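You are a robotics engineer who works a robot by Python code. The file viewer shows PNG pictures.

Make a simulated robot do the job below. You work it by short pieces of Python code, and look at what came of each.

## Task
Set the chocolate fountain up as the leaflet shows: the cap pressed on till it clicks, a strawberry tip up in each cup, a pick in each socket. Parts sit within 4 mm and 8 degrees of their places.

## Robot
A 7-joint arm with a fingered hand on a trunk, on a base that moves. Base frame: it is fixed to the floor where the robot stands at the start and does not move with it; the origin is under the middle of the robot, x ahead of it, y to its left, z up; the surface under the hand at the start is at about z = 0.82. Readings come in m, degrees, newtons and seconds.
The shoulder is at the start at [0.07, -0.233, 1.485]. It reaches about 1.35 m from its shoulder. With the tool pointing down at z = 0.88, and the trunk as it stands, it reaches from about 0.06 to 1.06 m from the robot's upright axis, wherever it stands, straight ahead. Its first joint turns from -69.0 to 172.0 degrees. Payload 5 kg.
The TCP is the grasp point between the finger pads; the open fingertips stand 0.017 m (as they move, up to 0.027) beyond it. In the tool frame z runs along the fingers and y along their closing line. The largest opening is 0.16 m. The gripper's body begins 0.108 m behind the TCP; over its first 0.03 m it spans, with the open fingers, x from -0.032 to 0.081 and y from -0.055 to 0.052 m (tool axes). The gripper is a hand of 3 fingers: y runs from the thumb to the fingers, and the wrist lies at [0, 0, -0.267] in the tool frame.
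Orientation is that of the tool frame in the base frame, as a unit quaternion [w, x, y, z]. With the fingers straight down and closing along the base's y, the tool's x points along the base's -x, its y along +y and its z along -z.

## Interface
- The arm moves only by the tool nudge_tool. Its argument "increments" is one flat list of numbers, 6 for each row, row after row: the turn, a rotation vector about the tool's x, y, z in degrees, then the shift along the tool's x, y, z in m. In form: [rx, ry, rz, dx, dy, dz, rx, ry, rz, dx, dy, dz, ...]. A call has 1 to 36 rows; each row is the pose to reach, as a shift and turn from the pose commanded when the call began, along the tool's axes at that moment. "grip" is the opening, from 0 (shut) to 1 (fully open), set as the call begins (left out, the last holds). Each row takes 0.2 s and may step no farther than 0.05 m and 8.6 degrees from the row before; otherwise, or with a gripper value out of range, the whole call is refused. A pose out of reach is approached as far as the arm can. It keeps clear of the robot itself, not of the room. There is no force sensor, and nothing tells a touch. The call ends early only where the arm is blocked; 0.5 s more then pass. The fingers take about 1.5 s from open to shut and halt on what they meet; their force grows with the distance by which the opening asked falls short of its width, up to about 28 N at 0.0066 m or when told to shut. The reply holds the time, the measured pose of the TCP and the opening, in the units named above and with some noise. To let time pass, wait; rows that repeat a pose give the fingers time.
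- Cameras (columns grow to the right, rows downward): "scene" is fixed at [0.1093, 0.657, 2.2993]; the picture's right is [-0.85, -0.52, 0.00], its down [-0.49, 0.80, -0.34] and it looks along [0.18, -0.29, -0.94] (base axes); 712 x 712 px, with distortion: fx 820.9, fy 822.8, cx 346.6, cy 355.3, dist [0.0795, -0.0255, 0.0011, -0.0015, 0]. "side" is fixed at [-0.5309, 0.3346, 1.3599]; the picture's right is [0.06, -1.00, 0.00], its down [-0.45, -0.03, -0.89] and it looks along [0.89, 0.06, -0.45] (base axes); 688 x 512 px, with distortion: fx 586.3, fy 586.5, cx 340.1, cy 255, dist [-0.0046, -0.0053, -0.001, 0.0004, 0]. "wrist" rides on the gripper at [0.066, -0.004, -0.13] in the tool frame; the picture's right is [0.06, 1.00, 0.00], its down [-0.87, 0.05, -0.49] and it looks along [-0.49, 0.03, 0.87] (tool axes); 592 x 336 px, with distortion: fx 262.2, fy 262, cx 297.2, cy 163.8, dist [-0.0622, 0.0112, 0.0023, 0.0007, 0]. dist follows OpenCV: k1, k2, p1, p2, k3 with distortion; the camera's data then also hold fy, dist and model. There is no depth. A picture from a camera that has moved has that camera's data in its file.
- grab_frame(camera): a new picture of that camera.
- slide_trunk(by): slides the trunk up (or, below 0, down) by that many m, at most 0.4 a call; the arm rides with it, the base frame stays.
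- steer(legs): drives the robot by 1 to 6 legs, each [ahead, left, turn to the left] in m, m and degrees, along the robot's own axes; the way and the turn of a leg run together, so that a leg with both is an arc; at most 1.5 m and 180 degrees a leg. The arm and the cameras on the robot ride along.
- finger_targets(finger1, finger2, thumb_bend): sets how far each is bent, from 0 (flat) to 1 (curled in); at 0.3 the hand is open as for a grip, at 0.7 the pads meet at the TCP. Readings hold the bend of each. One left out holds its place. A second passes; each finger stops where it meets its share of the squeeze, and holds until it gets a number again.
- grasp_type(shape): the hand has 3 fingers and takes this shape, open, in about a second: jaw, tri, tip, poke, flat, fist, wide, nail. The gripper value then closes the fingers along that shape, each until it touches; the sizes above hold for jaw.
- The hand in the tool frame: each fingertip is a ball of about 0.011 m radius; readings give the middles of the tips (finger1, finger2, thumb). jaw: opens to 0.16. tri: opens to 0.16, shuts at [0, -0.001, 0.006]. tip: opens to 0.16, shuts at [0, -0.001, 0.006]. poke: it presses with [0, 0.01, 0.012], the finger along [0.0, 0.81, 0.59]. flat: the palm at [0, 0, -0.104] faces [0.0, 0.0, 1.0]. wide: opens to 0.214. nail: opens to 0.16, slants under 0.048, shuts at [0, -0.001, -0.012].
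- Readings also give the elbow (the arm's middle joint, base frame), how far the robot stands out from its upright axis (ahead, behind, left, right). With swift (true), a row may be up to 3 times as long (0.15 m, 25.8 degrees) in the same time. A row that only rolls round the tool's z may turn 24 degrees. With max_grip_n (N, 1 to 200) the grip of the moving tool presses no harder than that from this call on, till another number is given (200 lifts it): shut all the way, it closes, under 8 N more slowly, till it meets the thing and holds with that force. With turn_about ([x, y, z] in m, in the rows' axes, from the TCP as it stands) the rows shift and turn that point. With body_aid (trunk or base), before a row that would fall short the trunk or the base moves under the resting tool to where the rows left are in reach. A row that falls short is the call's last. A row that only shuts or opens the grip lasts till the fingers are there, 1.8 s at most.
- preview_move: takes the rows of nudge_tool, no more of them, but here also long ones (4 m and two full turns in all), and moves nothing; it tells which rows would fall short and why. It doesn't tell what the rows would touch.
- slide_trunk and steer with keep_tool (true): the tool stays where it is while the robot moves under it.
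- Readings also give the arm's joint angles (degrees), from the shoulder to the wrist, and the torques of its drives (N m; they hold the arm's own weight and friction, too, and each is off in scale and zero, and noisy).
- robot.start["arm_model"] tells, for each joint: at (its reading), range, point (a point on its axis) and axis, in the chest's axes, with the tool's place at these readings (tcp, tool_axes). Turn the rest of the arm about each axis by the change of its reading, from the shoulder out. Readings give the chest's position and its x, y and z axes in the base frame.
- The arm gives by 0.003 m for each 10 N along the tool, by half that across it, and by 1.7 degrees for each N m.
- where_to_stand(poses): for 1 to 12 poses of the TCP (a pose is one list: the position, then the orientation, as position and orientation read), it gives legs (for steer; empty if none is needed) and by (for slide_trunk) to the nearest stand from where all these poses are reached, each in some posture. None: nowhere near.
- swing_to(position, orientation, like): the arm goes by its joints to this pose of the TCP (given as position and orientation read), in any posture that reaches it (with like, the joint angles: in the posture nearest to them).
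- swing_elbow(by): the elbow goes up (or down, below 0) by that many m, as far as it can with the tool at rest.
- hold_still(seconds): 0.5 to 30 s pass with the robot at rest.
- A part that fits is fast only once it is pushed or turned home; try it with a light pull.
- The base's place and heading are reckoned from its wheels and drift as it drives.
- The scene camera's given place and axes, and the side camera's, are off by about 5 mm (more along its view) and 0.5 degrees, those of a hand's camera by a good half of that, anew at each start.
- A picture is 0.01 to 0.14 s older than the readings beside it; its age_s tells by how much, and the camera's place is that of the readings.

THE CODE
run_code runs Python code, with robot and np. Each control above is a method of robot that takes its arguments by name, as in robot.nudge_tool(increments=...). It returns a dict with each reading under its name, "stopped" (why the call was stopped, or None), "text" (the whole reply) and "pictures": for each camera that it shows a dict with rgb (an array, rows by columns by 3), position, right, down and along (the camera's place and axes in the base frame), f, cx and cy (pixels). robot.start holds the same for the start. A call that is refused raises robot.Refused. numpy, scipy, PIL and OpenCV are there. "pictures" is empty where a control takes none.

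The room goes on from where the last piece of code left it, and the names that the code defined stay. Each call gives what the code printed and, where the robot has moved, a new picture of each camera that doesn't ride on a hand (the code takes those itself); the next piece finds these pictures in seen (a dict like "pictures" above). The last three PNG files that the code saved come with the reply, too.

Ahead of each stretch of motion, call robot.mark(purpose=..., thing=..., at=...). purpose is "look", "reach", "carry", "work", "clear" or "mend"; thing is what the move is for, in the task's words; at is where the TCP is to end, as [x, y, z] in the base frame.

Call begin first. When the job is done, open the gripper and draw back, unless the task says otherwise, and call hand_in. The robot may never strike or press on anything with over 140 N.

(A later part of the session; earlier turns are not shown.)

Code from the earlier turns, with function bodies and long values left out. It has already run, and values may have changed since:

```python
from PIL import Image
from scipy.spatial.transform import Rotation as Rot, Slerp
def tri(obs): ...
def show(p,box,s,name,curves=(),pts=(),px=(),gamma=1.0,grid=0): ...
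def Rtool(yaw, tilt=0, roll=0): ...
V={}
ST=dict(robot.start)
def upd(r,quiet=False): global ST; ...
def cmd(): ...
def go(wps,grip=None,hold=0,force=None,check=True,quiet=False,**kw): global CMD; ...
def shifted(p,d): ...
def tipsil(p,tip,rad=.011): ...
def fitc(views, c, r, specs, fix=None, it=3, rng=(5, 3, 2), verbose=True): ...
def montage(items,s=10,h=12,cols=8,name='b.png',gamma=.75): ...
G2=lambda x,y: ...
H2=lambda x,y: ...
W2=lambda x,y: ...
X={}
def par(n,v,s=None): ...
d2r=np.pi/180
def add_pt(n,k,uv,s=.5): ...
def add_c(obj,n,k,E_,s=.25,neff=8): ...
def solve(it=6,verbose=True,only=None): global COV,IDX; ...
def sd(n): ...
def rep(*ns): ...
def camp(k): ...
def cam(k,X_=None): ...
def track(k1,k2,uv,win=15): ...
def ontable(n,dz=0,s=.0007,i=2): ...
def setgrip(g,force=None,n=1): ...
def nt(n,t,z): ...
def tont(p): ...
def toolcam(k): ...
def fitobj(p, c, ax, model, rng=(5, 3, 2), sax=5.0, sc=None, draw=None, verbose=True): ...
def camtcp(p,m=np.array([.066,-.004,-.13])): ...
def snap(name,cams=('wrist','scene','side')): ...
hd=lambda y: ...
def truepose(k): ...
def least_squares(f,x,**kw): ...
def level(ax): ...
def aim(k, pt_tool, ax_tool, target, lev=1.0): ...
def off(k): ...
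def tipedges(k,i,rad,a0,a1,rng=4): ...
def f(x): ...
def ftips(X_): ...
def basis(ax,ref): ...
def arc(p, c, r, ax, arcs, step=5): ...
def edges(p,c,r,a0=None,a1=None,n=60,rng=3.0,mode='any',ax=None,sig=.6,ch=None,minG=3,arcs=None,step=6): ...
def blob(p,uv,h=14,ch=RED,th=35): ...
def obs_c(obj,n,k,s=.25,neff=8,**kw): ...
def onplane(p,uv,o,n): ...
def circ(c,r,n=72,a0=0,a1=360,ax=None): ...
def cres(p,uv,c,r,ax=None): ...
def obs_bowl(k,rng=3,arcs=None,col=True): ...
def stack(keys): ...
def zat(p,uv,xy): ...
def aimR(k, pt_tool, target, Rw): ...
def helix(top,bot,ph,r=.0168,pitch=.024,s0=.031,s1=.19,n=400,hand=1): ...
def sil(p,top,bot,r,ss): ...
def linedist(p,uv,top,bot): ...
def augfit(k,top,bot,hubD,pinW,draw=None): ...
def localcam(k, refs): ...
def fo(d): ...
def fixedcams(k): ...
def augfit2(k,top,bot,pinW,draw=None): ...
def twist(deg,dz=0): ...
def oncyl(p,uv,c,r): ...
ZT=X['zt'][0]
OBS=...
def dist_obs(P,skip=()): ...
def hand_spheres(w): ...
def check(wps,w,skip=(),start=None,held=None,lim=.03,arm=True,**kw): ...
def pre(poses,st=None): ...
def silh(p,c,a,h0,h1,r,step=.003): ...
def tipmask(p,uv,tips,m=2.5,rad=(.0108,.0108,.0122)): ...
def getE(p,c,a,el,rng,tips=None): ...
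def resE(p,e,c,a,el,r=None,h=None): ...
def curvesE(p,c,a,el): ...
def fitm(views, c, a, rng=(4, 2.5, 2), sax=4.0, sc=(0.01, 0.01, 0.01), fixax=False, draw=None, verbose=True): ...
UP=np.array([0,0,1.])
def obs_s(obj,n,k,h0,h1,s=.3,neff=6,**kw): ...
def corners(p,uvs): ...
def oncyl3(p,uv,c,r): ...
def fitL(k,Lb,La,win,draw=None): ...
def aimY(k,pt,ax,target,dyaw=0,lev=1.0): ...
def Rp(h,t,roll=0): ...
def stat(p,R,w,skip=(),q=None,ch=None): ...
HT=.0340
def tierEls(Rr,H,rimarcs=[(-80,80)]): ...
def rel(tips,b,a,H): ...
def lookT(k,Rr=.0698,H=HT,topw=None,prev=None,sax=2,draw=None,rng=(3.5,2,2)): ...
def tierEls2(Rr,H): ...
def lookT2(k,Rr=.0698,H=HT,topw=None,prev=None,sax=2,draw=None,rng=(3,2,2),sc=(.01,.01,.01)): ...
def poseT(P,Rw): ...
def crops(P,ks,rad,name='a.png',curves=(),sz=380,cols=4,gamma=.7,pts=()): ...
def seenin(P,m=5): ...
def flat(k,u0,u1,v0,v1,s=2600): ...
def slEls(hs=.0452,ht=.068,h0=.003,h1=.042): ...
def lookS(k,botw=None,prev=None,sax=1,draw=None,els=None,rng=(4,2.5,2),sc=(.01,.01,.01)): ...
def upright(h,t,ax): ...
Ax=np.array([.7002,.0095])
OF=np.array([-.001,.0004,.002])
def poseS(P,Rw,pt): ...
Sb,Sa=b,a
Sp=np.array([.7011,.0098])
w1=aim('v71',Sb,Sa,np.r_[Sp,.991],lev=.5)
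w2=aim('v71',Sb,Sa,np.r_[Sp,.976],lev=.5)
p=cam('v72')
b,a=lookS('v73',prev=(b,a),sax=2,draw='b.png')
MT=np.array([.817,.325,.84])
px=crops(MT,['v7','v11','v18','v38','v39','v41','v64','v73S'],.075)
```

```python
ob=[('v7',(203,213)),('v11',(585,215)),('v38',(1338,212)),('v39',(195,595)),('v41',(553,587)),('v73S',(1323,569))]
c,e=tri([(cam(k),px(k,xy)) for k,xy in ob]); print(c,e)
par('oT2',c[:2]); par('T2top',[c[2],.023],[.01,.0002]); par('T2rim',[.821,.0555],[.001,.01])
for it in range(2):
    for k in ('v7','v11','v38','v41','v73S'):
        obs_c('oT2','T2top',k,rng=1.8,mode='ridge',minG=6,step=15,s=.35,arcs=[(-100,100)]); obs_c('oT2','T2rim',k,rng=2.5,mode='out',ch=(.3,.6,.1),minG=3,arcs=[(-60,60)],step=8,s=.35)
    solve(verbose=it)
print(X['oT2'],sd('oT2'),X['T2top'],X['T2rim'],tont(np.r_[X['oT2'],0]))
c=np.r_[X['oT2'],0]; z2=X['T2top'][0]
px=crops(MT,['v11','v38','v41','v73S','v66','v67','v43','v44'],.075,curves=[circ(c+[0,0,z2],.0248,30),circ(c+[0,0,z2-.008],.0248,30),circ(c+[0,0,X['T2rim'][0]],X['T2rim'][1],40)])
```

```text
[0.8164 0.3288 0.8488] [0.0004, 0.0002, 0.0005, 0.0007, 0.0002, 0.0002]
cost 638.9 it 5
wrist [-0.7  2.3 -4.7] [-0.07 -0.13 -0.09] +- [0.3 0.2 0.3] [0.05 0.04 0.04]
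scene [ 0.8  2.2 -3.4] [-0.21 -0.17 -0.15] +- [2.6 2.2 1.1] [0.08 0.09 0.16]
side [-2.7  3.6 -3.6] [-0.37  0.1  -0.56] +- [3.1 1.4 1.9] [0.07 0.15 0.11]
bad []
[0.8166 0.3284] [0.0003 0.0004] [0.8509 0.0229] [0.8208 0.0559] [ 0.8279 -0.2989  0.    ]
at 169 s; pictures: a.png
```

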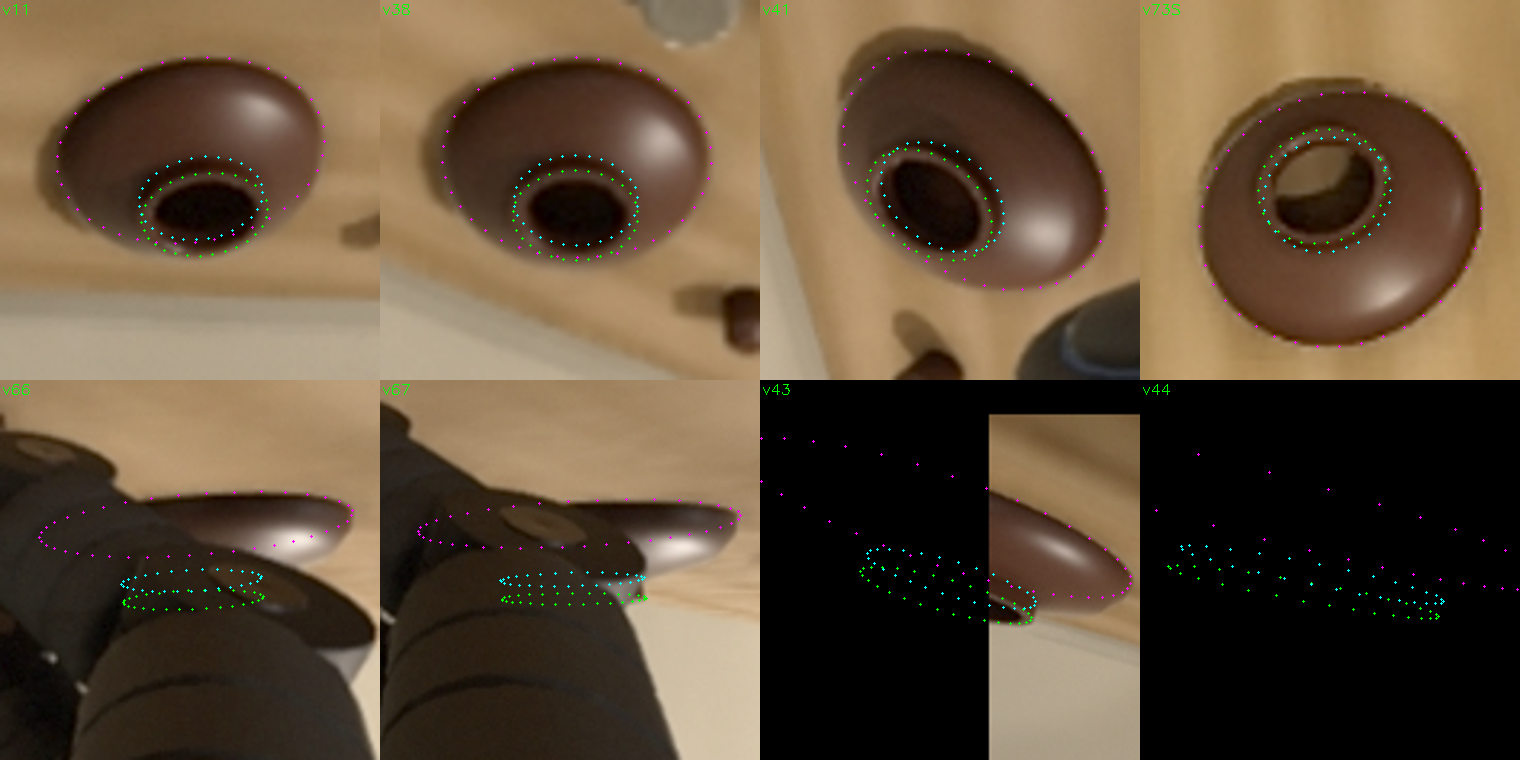

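```python
Sp=np.array([.7010,.0101])
OBS['stack']+=[(Sp,.0245,.97,1.0217),(Sp,.0205,1.02,1.0447)]
OBS['mtier']=[(X['oT2'],.056,ZT,.835),(X['oT2'],.045,ZT,.841),(X['oT2'],.0248,ZT,.851)]
top2=np.r_[X['oT2'],.851]; p0,R0=cmd(); Rn=Rtool(62)
pn=top2+[0,0,.02]-OF
W=[(p0+[-.008,-.02,.165],Rtool(68,40),None,.06),(np.array([.765,.18,1.14]),Rtool(65,15),None,.12),(pn+[0,0,.06],Rn,None,.04),(pn,Rn,.025)]
for w_ in (.15,.05): ps=check(W,w_,lim=.05)
pre(ps)
```

```text
20 rows; near: [('auger', 41, 'finger', 0), ('mtier', 30, 'tip', 19), ('cap', 35, 'tip', 19), ('pblock', 49, 'finger', 19), ('stack', 33, 'tip', 0), ('wall', 31, 'arm', 19), ('table', 29, 'tip', 19)] joint margin 12 j5 row 10 [  81.   34. -108.   58.  -66.    5.   10.]
20 rows; near: [('auger', 7, 'tip', 2), ('mtier', 5, 'tip', 19), ('cap', 50, 'finger', 19), ('stack', 1, 'tip', 0), ('wall', 31, 'arm', 19), ('table', 29, 'tip', 19)] joint margin 12 j5 row 10 [  81.   34. -108.   58.  -66.    5.   10.]
every row is in reach
at 169 s; pictures: scene, side
```

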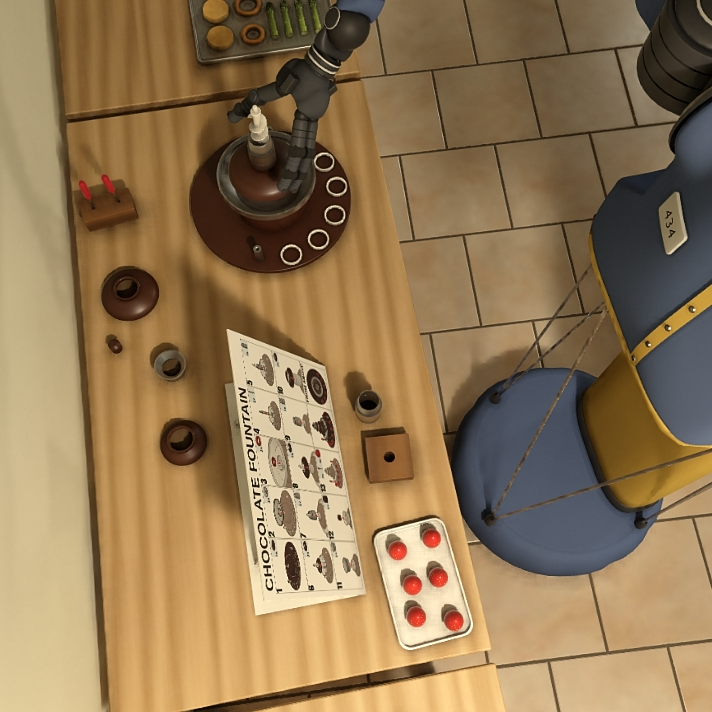

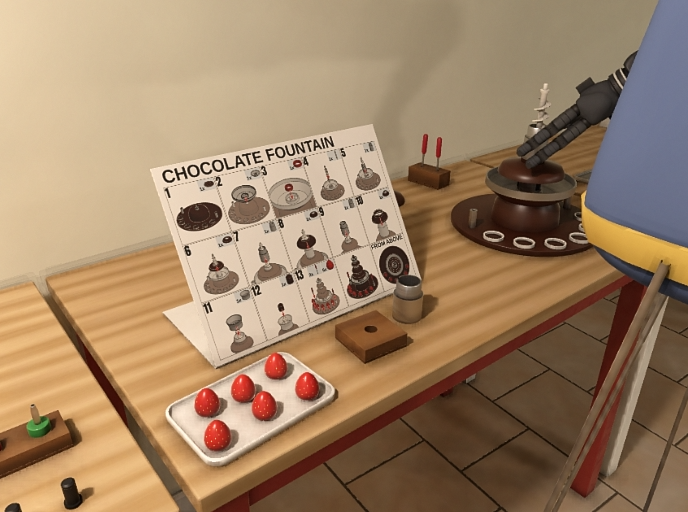

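```python
W[0]=(p0+[-.012,-.03,.165],Rtool(68,40),None,.06)
robot.mark(purpose='reach',thing='mid tier',at=[.817,.328,.845])
go(W,grip=.30); snap('v74')
H2_,R2_=.030,.0559
b,a=lookT2('v74',Rr=R2_,H=H2_,topw=top2,sax=.5,draw='a.png')
Image.fromarray(show(V['v74'],(130,0,470,230),4.4,None,gamma=.6)).save('b.png')
```

```text
t 173.5 pos [0.8159, 0.3284, 0.8702] q [0.0, -0.517, 0.856, -0.002] w 0.0483 stopped None 
   joints [82.2, 35.5, -109.4, 61.6, -65.8, 4.9, 11.7] chest z 1.4837 tips [[0.0149, 0.0349, -0.012], [-0.0149, 0.0338, -0.012], [0.0001, -0.0363, -0.0136]]
   rows 20 err mm [-1.7  0.4  1.2] deg [-0.2  -0.12  0.26]
bottom [-0.0011 -0.0005  0.0482] axis [ 0.0235 -0.0034 -0.9997] n [[37, 47, 34]] mad 0.29 sd [0.14 0.1  0.25 0.18 0.2 ]
   ('h', array([30.4, 29.7, 31.9]), 'r', array([38.5, 37.7, 35.6])) off [-0.9  0.2  1.3] 
   top world [0.8175 0.3282 0.8522] axis [-0.0104 -0.0188  0.9998] top tool [-0.0004 -0.0006  0.0182]
at 173 s; pictures: scene, side, a.png, b.png
```

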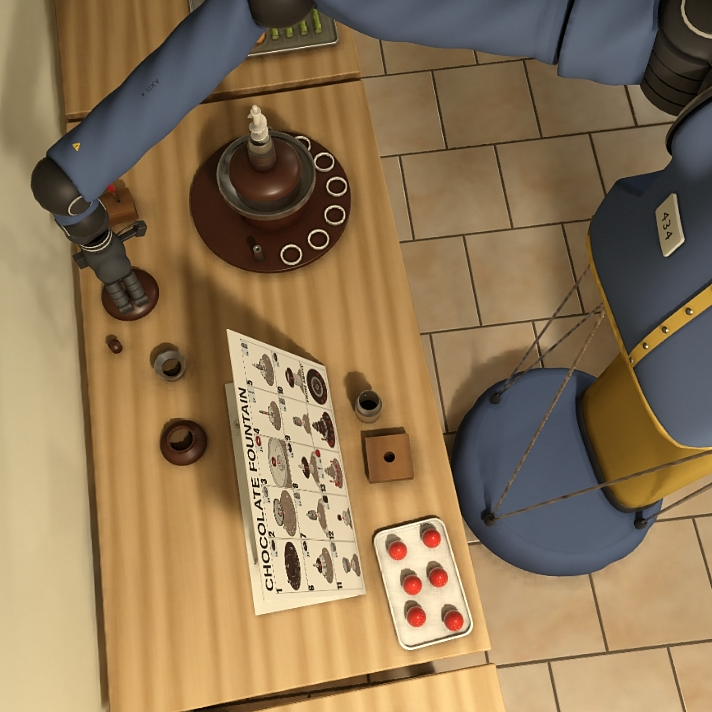

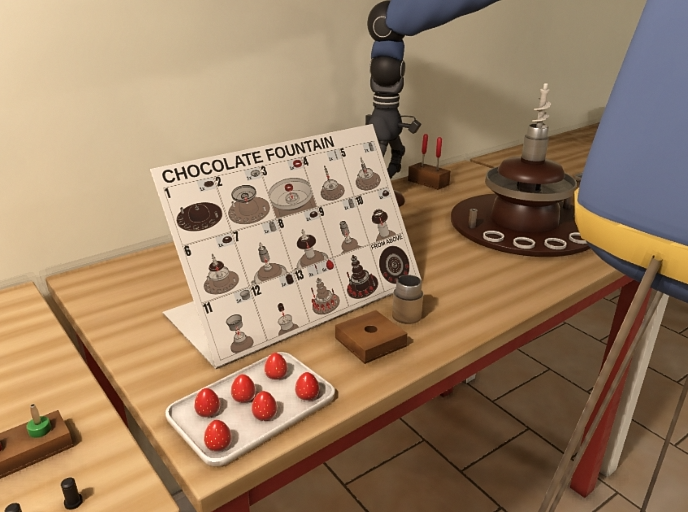

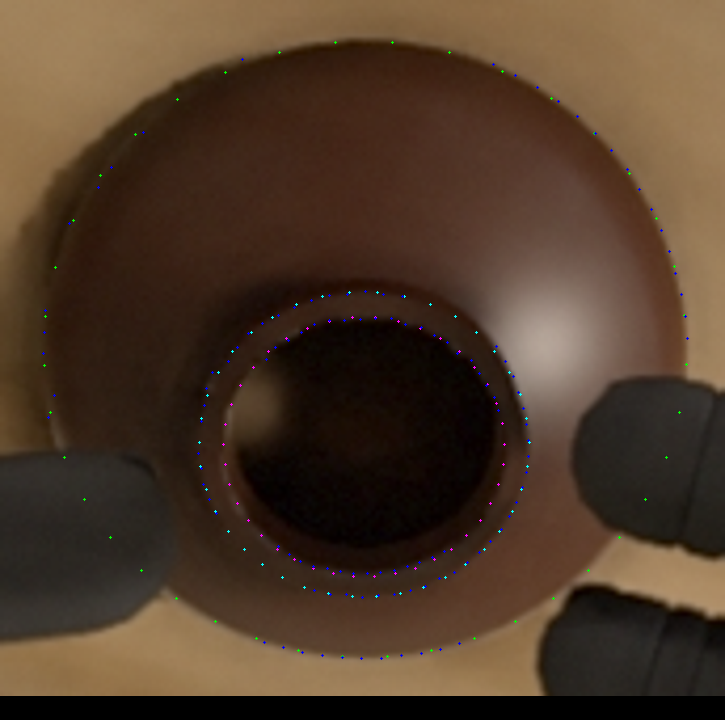

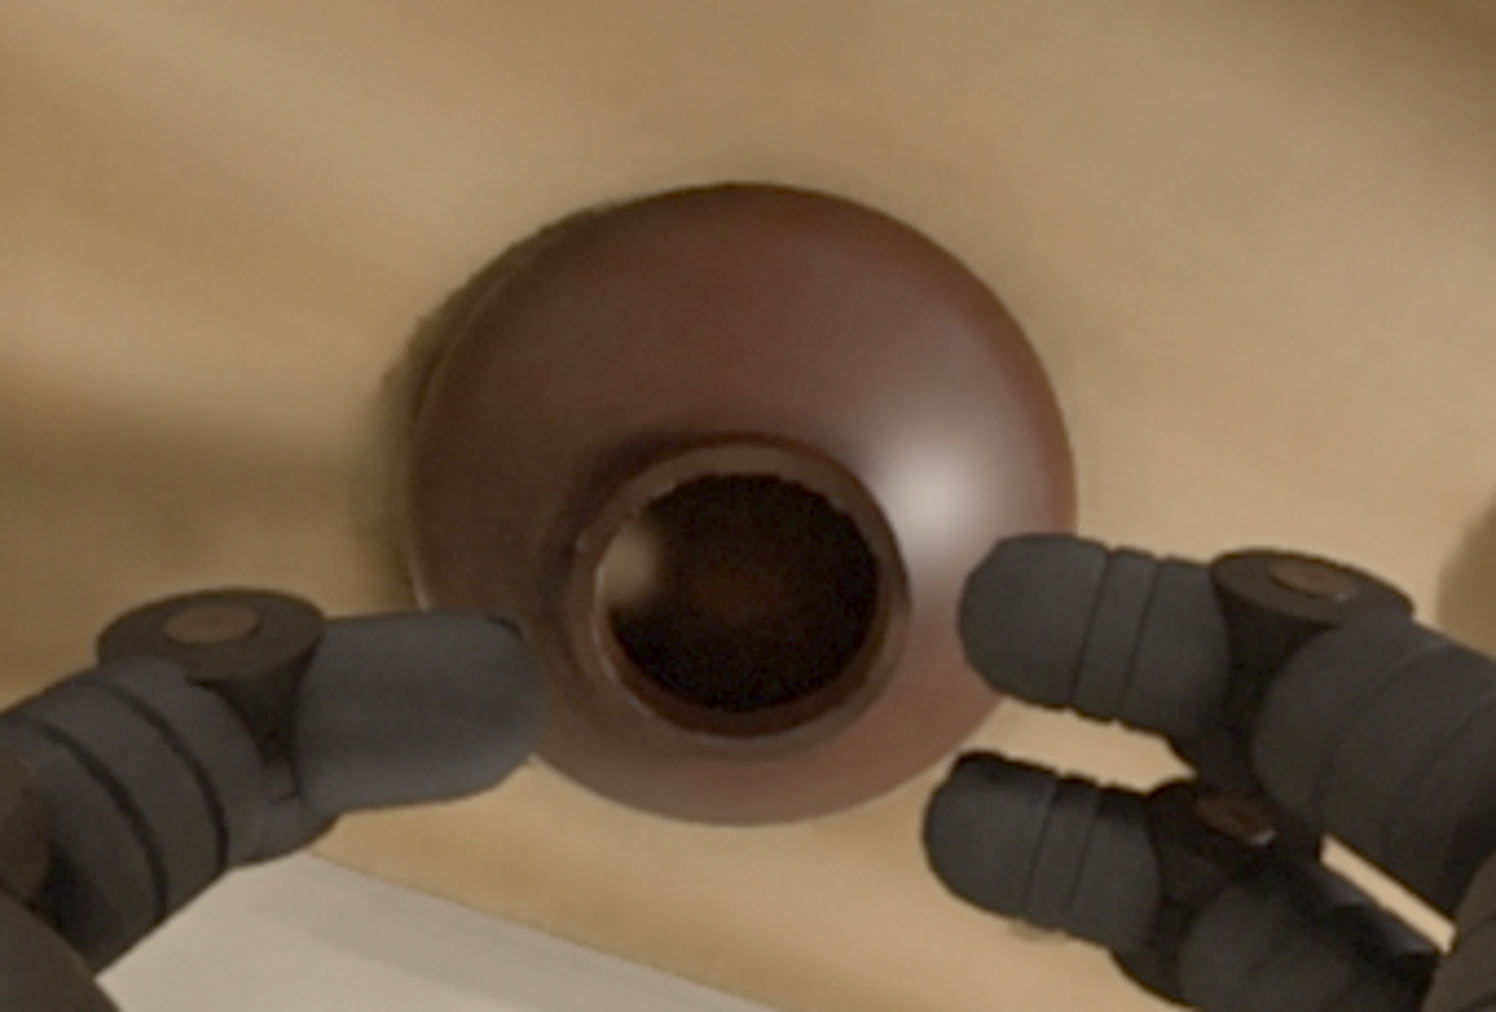

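```python
top2=np.array([.8172,.3283,.8515])
pg2,R2=aimR('v74',np.array([0,.001,0]),top2-[0,0,.0068],Rn)
go([(pg2+[0,0,.006],R2,.02,.002),(pg2,R2,.005)],force=5); snap('v75'); print(ST['joint torques'],V['v74']['st']['joint torques'])
def tierEls2(Rr,H):
    return [('c',0,Rr,dict(arcs=[(-100,100)],mode='any',minG=2.5,step=4,rng=3)),('c',H,.0248,dict(arcs=[(0,359)],mode='any',minG=3,rng=1.5)),('c',H,.0211,dict(arcs=[(-70,70),(140,220)],mode='any',minG=3,rng=2.))]
b,a=lookT2('v75',Rr=R2_,H=H2_,topw=top2,sax=.3,draw='a.png')
Image.fromarray(show(V['v75'],(130,0,470,230),4.4,None,gamma=.6)).save('b.png')
```

```text
t 174.8 pos [0.8178, 0.3296, 0.8442] q [0.0, -0.516, 0.857, 0.003] w 0.0483 stopped None 
   joints [81.4, 34.7, -111.2, 59.7, -63.4, 6.5, 11.4] chest z 1.4795 tips [[0.0149, 0.0349, -0.012], [-0.0149, 0.0338, -0.012], [0.0001, -0.0363, -0.0136]]
   rows 4 err mm [-1.2  2.   0.8] deg [0.09 0.03 0.26]
[61.12, 4.95, 14.05, -2.83, 0.15, -0.14, 0.03] [62.88, 3.68, 15.86, -2.03, 0.44, -0.27, 0.1]
bottom [-0.      0.0012  0.0232] axis [ 0.0078  0.0066 -0.9999] n [[34, 41, 37]] mad 0.21 sd [0.07 0.08 0.19 0.18 0.17]
   ('h', array([5.6, 5.3, 6.6]), 'r', array([36.5, 35.7, 37.7])) off [-0.6  2.   1.2] 
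   top world [0.8171 0.3301 0.8514] axis [-0.0055 -0.008   1.    ] top tool [ 0.0002  0.0014 -0.0068]
at 175 s; pictures: scene, side, a.png, b.png
```

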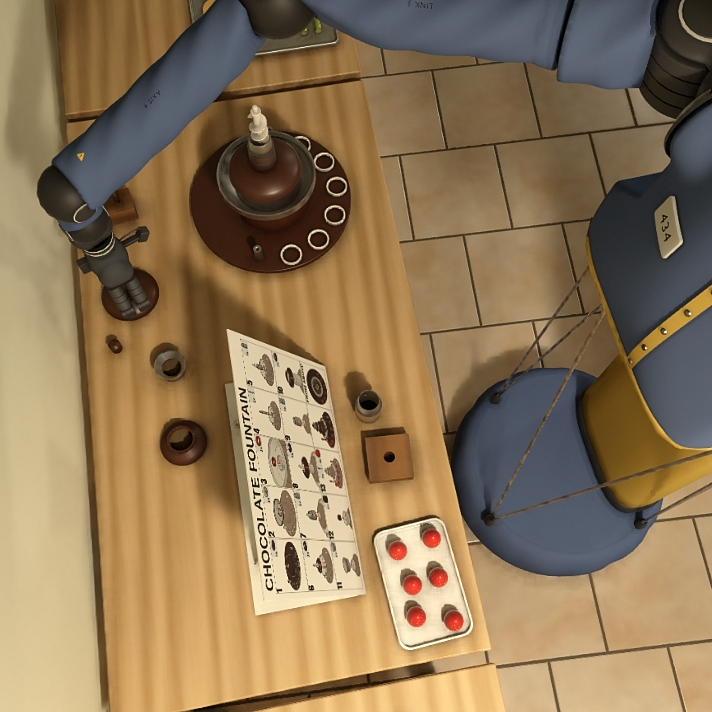

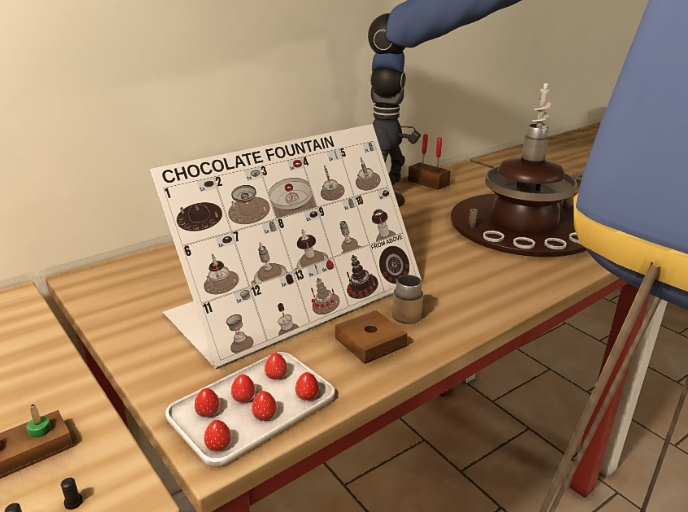

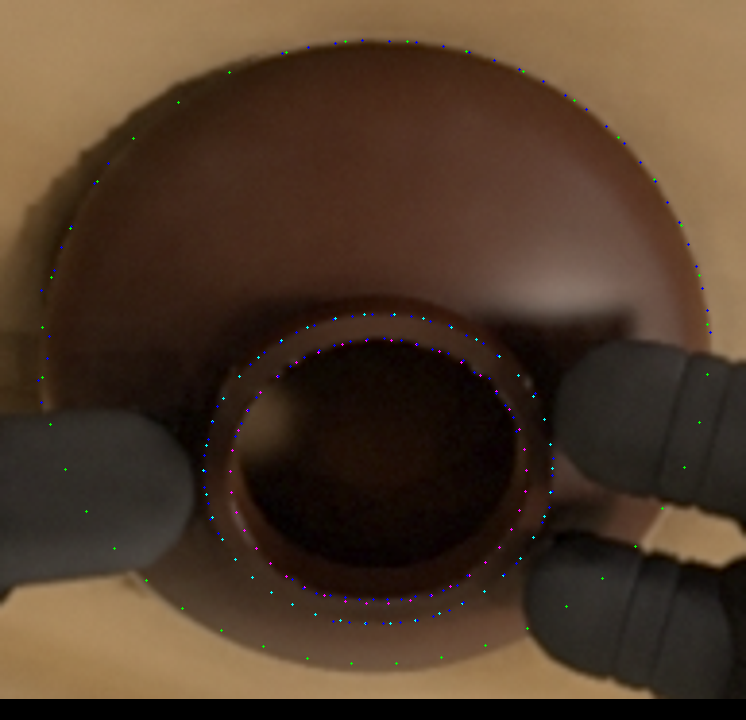

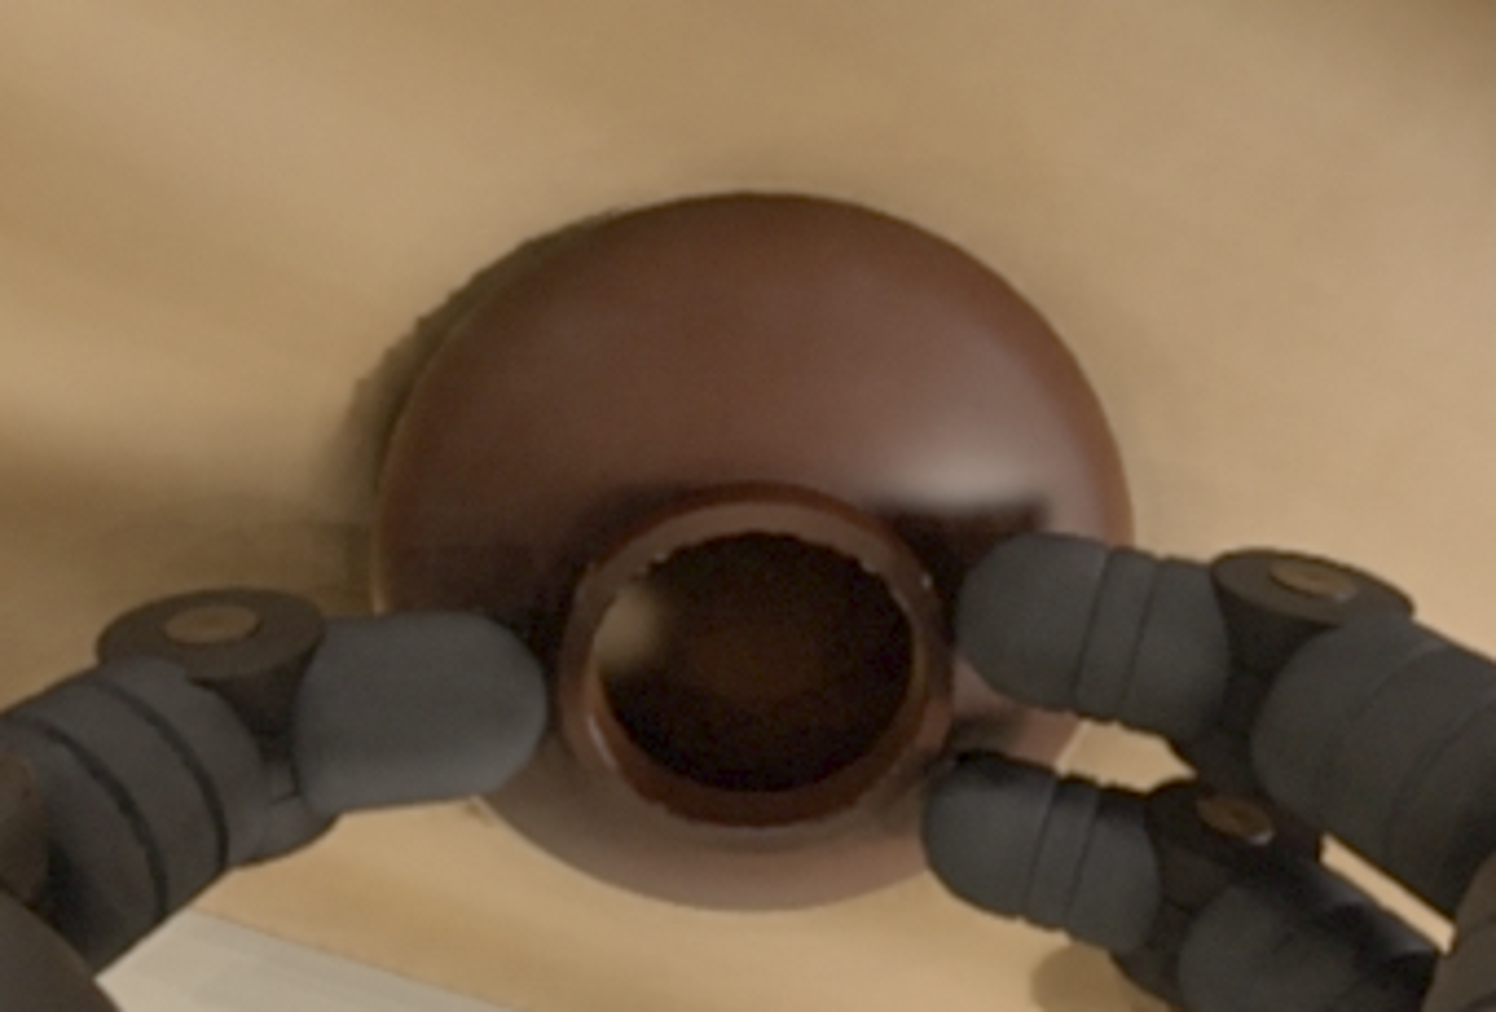

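```python
pg,Rgc=cmd(); prevT=(b,a)
go([(pg-[0,0,.0006],Rgc,.004)],grip=0.,force=5,hold=3); snap('v76',cams=('wrist',)); b,a=lookT2('v76',Rr=R2_,H=H2_,prev=prevT,sax=1)
if .036<ST['width']<.043:
    robot.mark(purpose='carry',thing='mid tier',at=[.70,.009,1.03])
    go([(pg+[0,0,.014],Rgc,.006,.005),(pg+[-.006,-.012,.045],Rgc,.015)]); snap('v77'); b,a=lookT2('v77',Rr=R2_,H=H2_,prev=(b,a),sax=3,rng=(4,3,2))
    Image.fromarray(show(V['v77'],(130,0,470,230),4.4,None,gamma=.6)).save('b.png')
```

```text
t 176.3 pos [0.8175, 0.3294, 0.8442] q [0.0, -0.516, 0.857, 0.003] w 0.0387 stopped None 
   joints [81.4, 34.7, -111.2, 59.8, -63.4, 6.4, 11.5] chest z 1.4795 tips [[0.0153, 0.03, -0.0109], [-0.0146, 0.0291, -0.0112], [-0.0004, -0.0324, -0.0131]]
   rows 4 err mm [-1.5  1.8  1.4] deg [0.09 0.03 0.26]
bottom [-0.0005  0.0007  0.023 ] axis [ 0.0075  0.0035 -1.    ] n [[34, 27, 38]] mad 0.20 sd [0.08 0.1  0.22 0.18 0.22]
   ('h', array([4.1, 4.2, 6. ]), 'r', array([33.1, 31.8, 33.2])) off [-0.9  1.8  1.8] 
   top world [0.8175 0.33   0.8516] axis [-0.003  -0.0092  1.    ] top tool [-0.0002  0.0008 -0.007 ]
t 178.0 pos [0.8117, 0.3153, 0.8882] q [0.0, -0.516, 0.857, 0.003] w 0.0382 stopped None 
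   joints [84.2, 38.0, -109.9, 65.9, -66.3, 5.0, 13.2] chest z 1.4794 tips [[0.0152, 0.0287, -0.0108], [-0.0146, 0.0291, -0.0112], [-0.0004, -0.0324, -0.0131]]
   rows 6 err mm [-1.3 -0.3 -0.2] deg [0.09 0.03 0.26]
bottom [-0.0009  0.0015  0.0243] axis [ 0.0137 -0.0296 -0.9995] n [[43, 27, 35]] mad 0.28 sd [0.09 0.1  0.24 0.21 0.23]
   ('h', array([4.5, 4.4, 8.4]), 'r', array([32.3, 32. , 32.7])) off [-1.3  0.4  0. ] 
   top world [0.8114 0.3167 0.8941] axis [ 0.023  -0.0308  0.9993] top tool [-0.0005  0.0006 -0.0057]
at 178 s; pictures: scene, side, b.png
```

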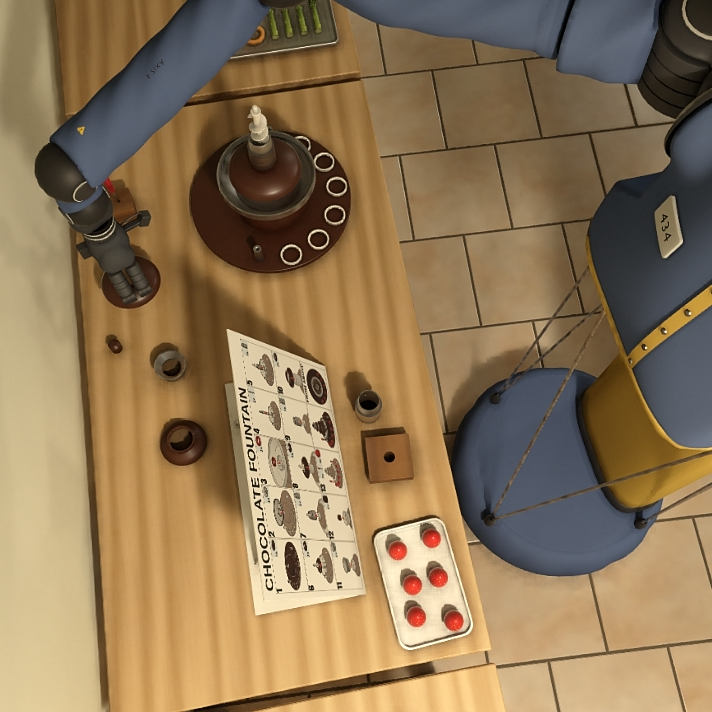

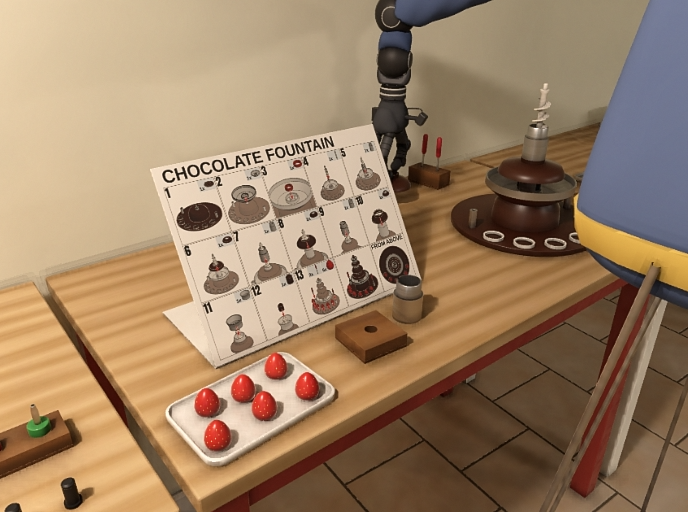

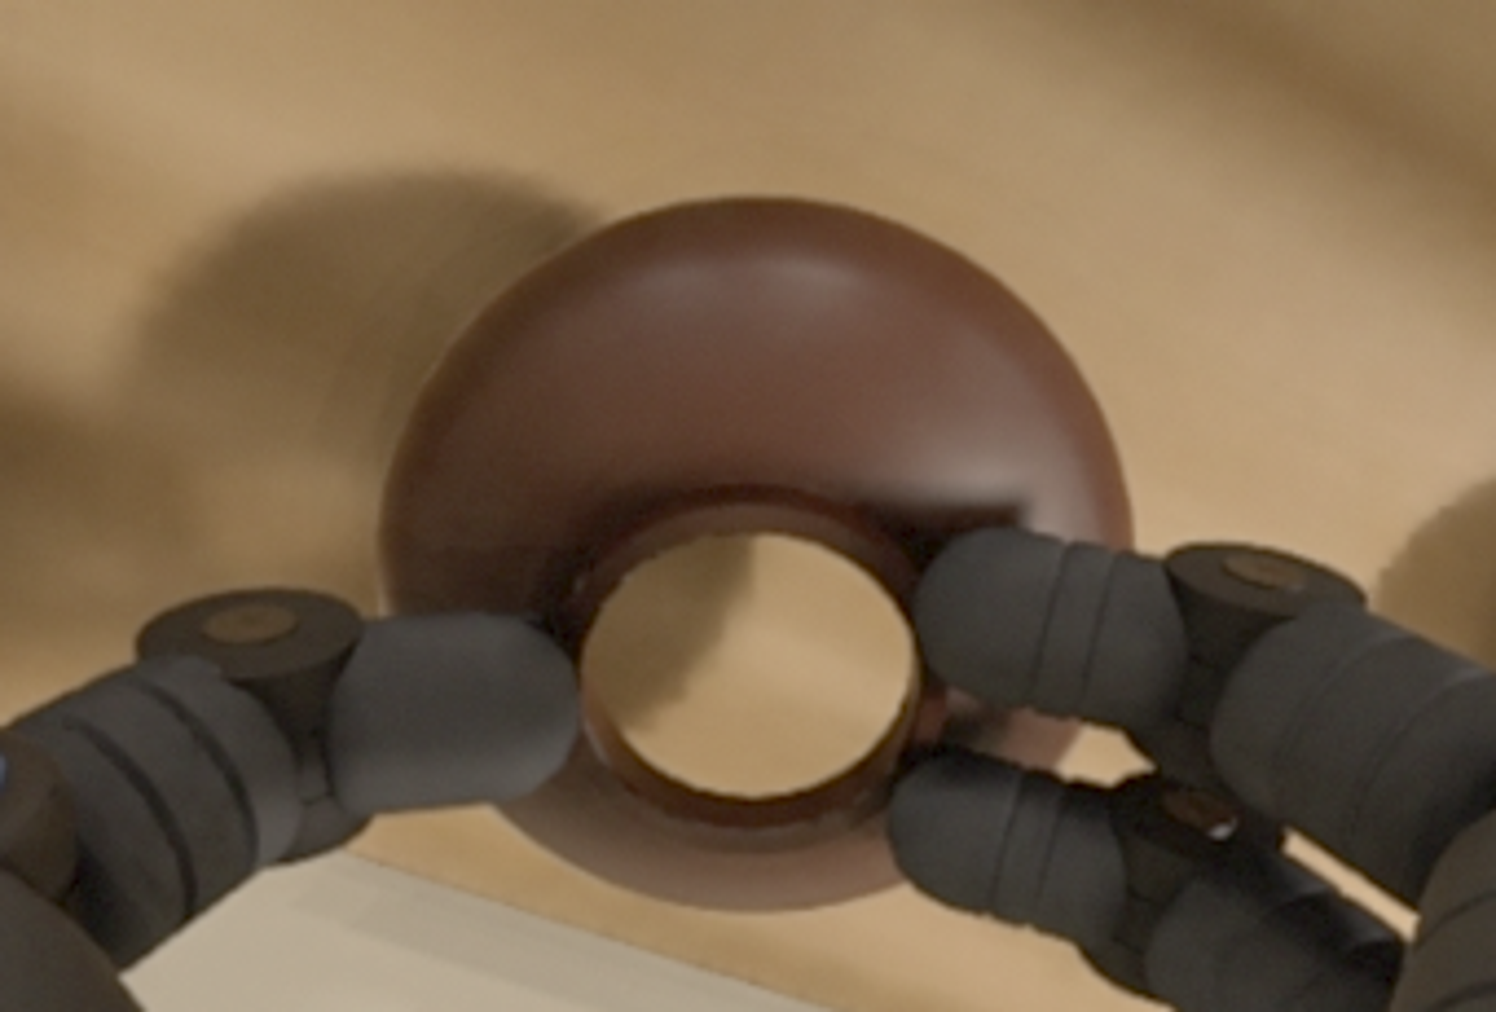

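```python
OBS.pop('mtier',None)
Ta=np.array([.008,-.022,-1.]); Ta/=np.linalg.norm(Ta); Ttop=b+a*H2_; Tb=Ttop-Ta*H2_
held=[(q,.004) for q in circ(Tb+Ta*.003,.052,24,ax=Ta)]
OF=np.array([-.0009,.0002,.002]); Rlev=upright(65,0,Ta); Rt=Rot.from_rotvec(np.cross(UP,hd(80))*-11*d2r)*Rlev; Rt2=Rot.from_rotvec(np.cross(UP,hd(80))*-6*d2r)*Rlev
print(Rt.apply([0,0,1]))
W=[poseS((.75,.15,1.175),Rt,Ttop)+(None,.08),poseS((Ax[0],Ax[1]+.001,1.188),Rt,Ttop)+(None,.012),poseS((Ax[0],Ax[1],1.142),Rt2,Ttop)+(.018,.002),poseS((Ax[0],Ax[1],1.11),Rlev,Ttop)+(.015,.002),poseS((Sp[0],Sp[1],1.061),Rlev,Ttop)+(.015,)]
ps=check(W,.04,held=held,v=.03,acc=.2)
go(W,v=.03,acc=.2); snap('v78'); b,a=lookT2('v78',Rr=R2_,H=H2_,prev=(Tb,Ta),sax=2)
p=cam('v78'); tp,R=truepose('v78')
show(p,(240,90,370,220),7,'b.png',gamma=.5,curves=[circ(np.r_[Sp,1.0445],.0205),circ(np.r_[Sp,1.0445],.0178),circ(tp+R.apply(b+a*H2_),.0211,ax=R.apply(a)),circ(tp+R.apply(b+a*(H2_-.01)),.0211,ax=R.apply(a))])
```

```text
[ 0.0497  0.1716 -0.9839]
28 rows; near: [('auger', 4, 'tip', 22), ('stack', 1, 'tip', 27)] joint margin 2 j5 row 22 [ 106.   73. -118.  112.  -77.   -2.   18.]
t 183.9 pos [0.7012, 0.0103, 1.0554] q [0.001, -0.538, 0.843, -0.011] w 0.0373 stopped None 
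   joints [110.1, 72.7, -122.7, 112.9, -76.3, -1.1, 19.1] chest z 1.4802 tips [[0.0154, 0.029, -0.0125], [-0.0157, 0.03, -0.0121], [-0.0002, -0.0321, -0.0115]]
   rows 28 err mm [-1.1  1.2  2.1] deg [-0.05  0.18  0.09]
bottom [-0.0012  0.0014  0.024 ] axis [ 0.0282 -0.0377 -0.9989] n [[43, 3, 23]] mad 0.47 sd [0.13 0.11 0.41 0.38 0.27]
   ('h', array([5.8, 4.5, 6.7]), 'r', array([32.9, 33.7, 32.1])) off [-1.2  1.4  2.5] 
   top world [0.701  0.0112 1.0618] axis [ 0.008  -0.0245  0.9997] top tool [-0.0004  0.0003 -0.006 ]
at 184 s; pictures: scene, side, b.png
```

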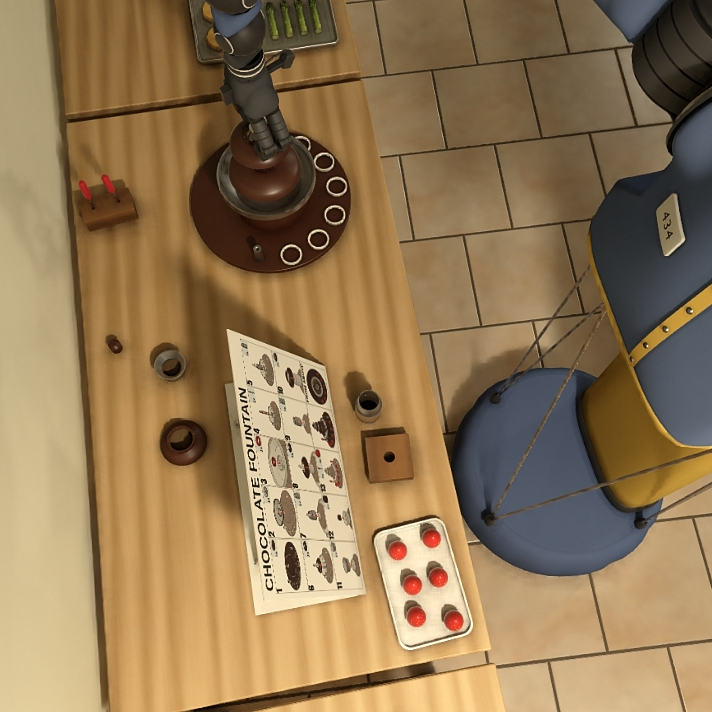

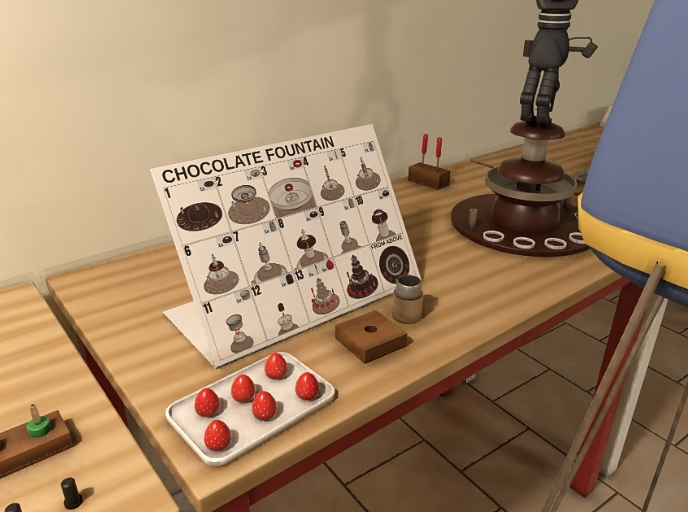

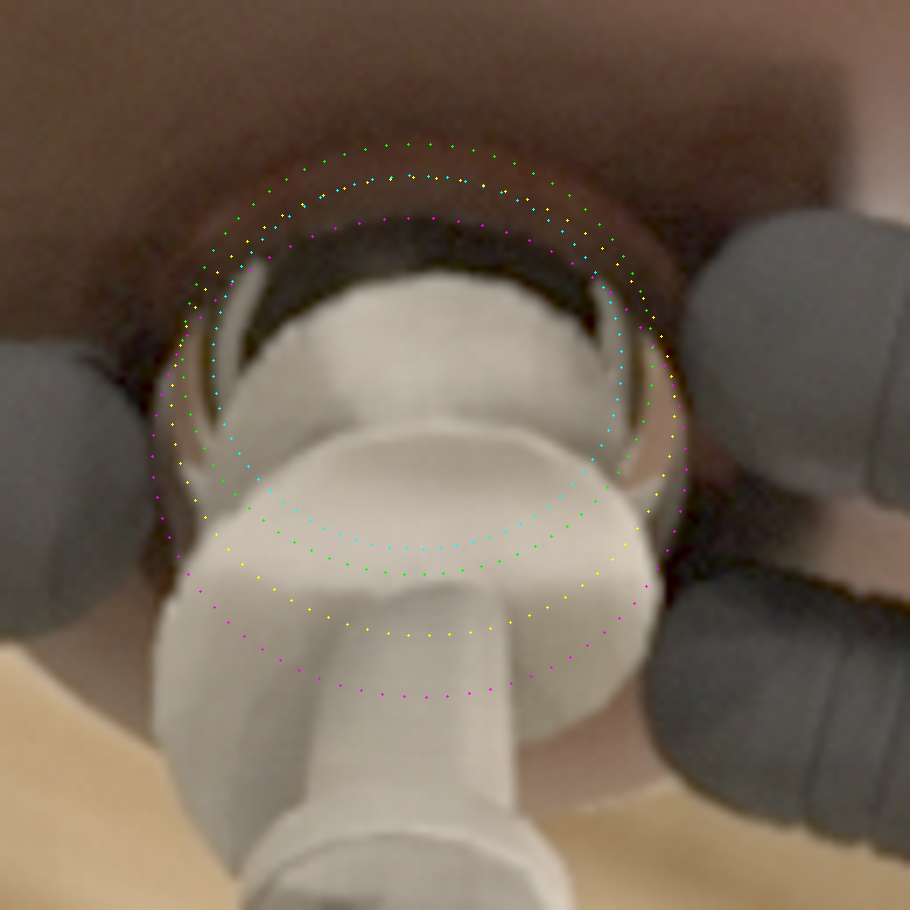

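```python
pg,Rgc=cmd(); tp,R=truepose('v78'); dz=1.0325-tp[2]
go([(pg+[-.0002,-.001,-.006],Rgc,.006,.001),(pg+[-.0002,-.001,dz],Rgc,.006)]); snap('v79',cams=('wrist',)); print(ST['joint torques'],off('v79'))
robot.mark(purpose='clear',thing='mid tier',at=list(map(float,cmd()[0])))
upd(robot.grasp_type(shape='jaw')); snap('v80')
p=cam('v80'); c=np.r_[Sp,0]; zc=1.0317
Image.fromarray(show(p,(130,0,470,230),4.4,None,gamma=.6,curves=[circ(c+[0,0,zc],.0248),circ(c+[0,0,zc-H2_],R2_),circ(c+[0,0,1.0445],.0205)])).save('b.png')
S_,D_=fixedcams('v80'); show(D_,(490,50,600,220),7,'c.png',gamma=.7,curves=[circ(c+[0,0,zc],.0248,30),circ(c+[0,0,zc-H2_],R2_,60),circ(c+[0,0,.9767-HT],.0698,60)])
```

```text
t 185.2 pos [0.7017, 0.0071, 1.0319] q [0.001, -0.538, 0.843, -0.011] w 0.0373 stopped None 
   joints [107.8, 72.5, -123.0, 112.2, -74.2, -2.4, 18.6] chest z 1.4803 tips [[0.0154, 0.029, -0.0125], [-0.0157, 0.03, -0.0121], [-0.0002, -0.0321, -0.0115]]
   rows 5 err mm [-0.4 -1.   1.9] deg [-0.05  0.18  0.09]
[34.31, -12.69, 17.63, 2.1, 0.29, -0.21, 0.1] [-0.0006  0.0002  0.0022]
t 186.1 pos [0.7016, 0.0073, 1.0324] q [0.001, -0.538, 0.843, -0.011] w 0.1549 stopped None 
   joints [107.8, 72.5, -123.0, 112.2, -74.2, -2.4, 18.6] chest z 1.4803 tips [[0.0155, 0.0839, 0.0079], [-0.015, 0.0861, 0.0079], [-0.0006, -0.0889, 0.0062]]
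at 186 s; pictures: scene, side, b.png, c.png
```

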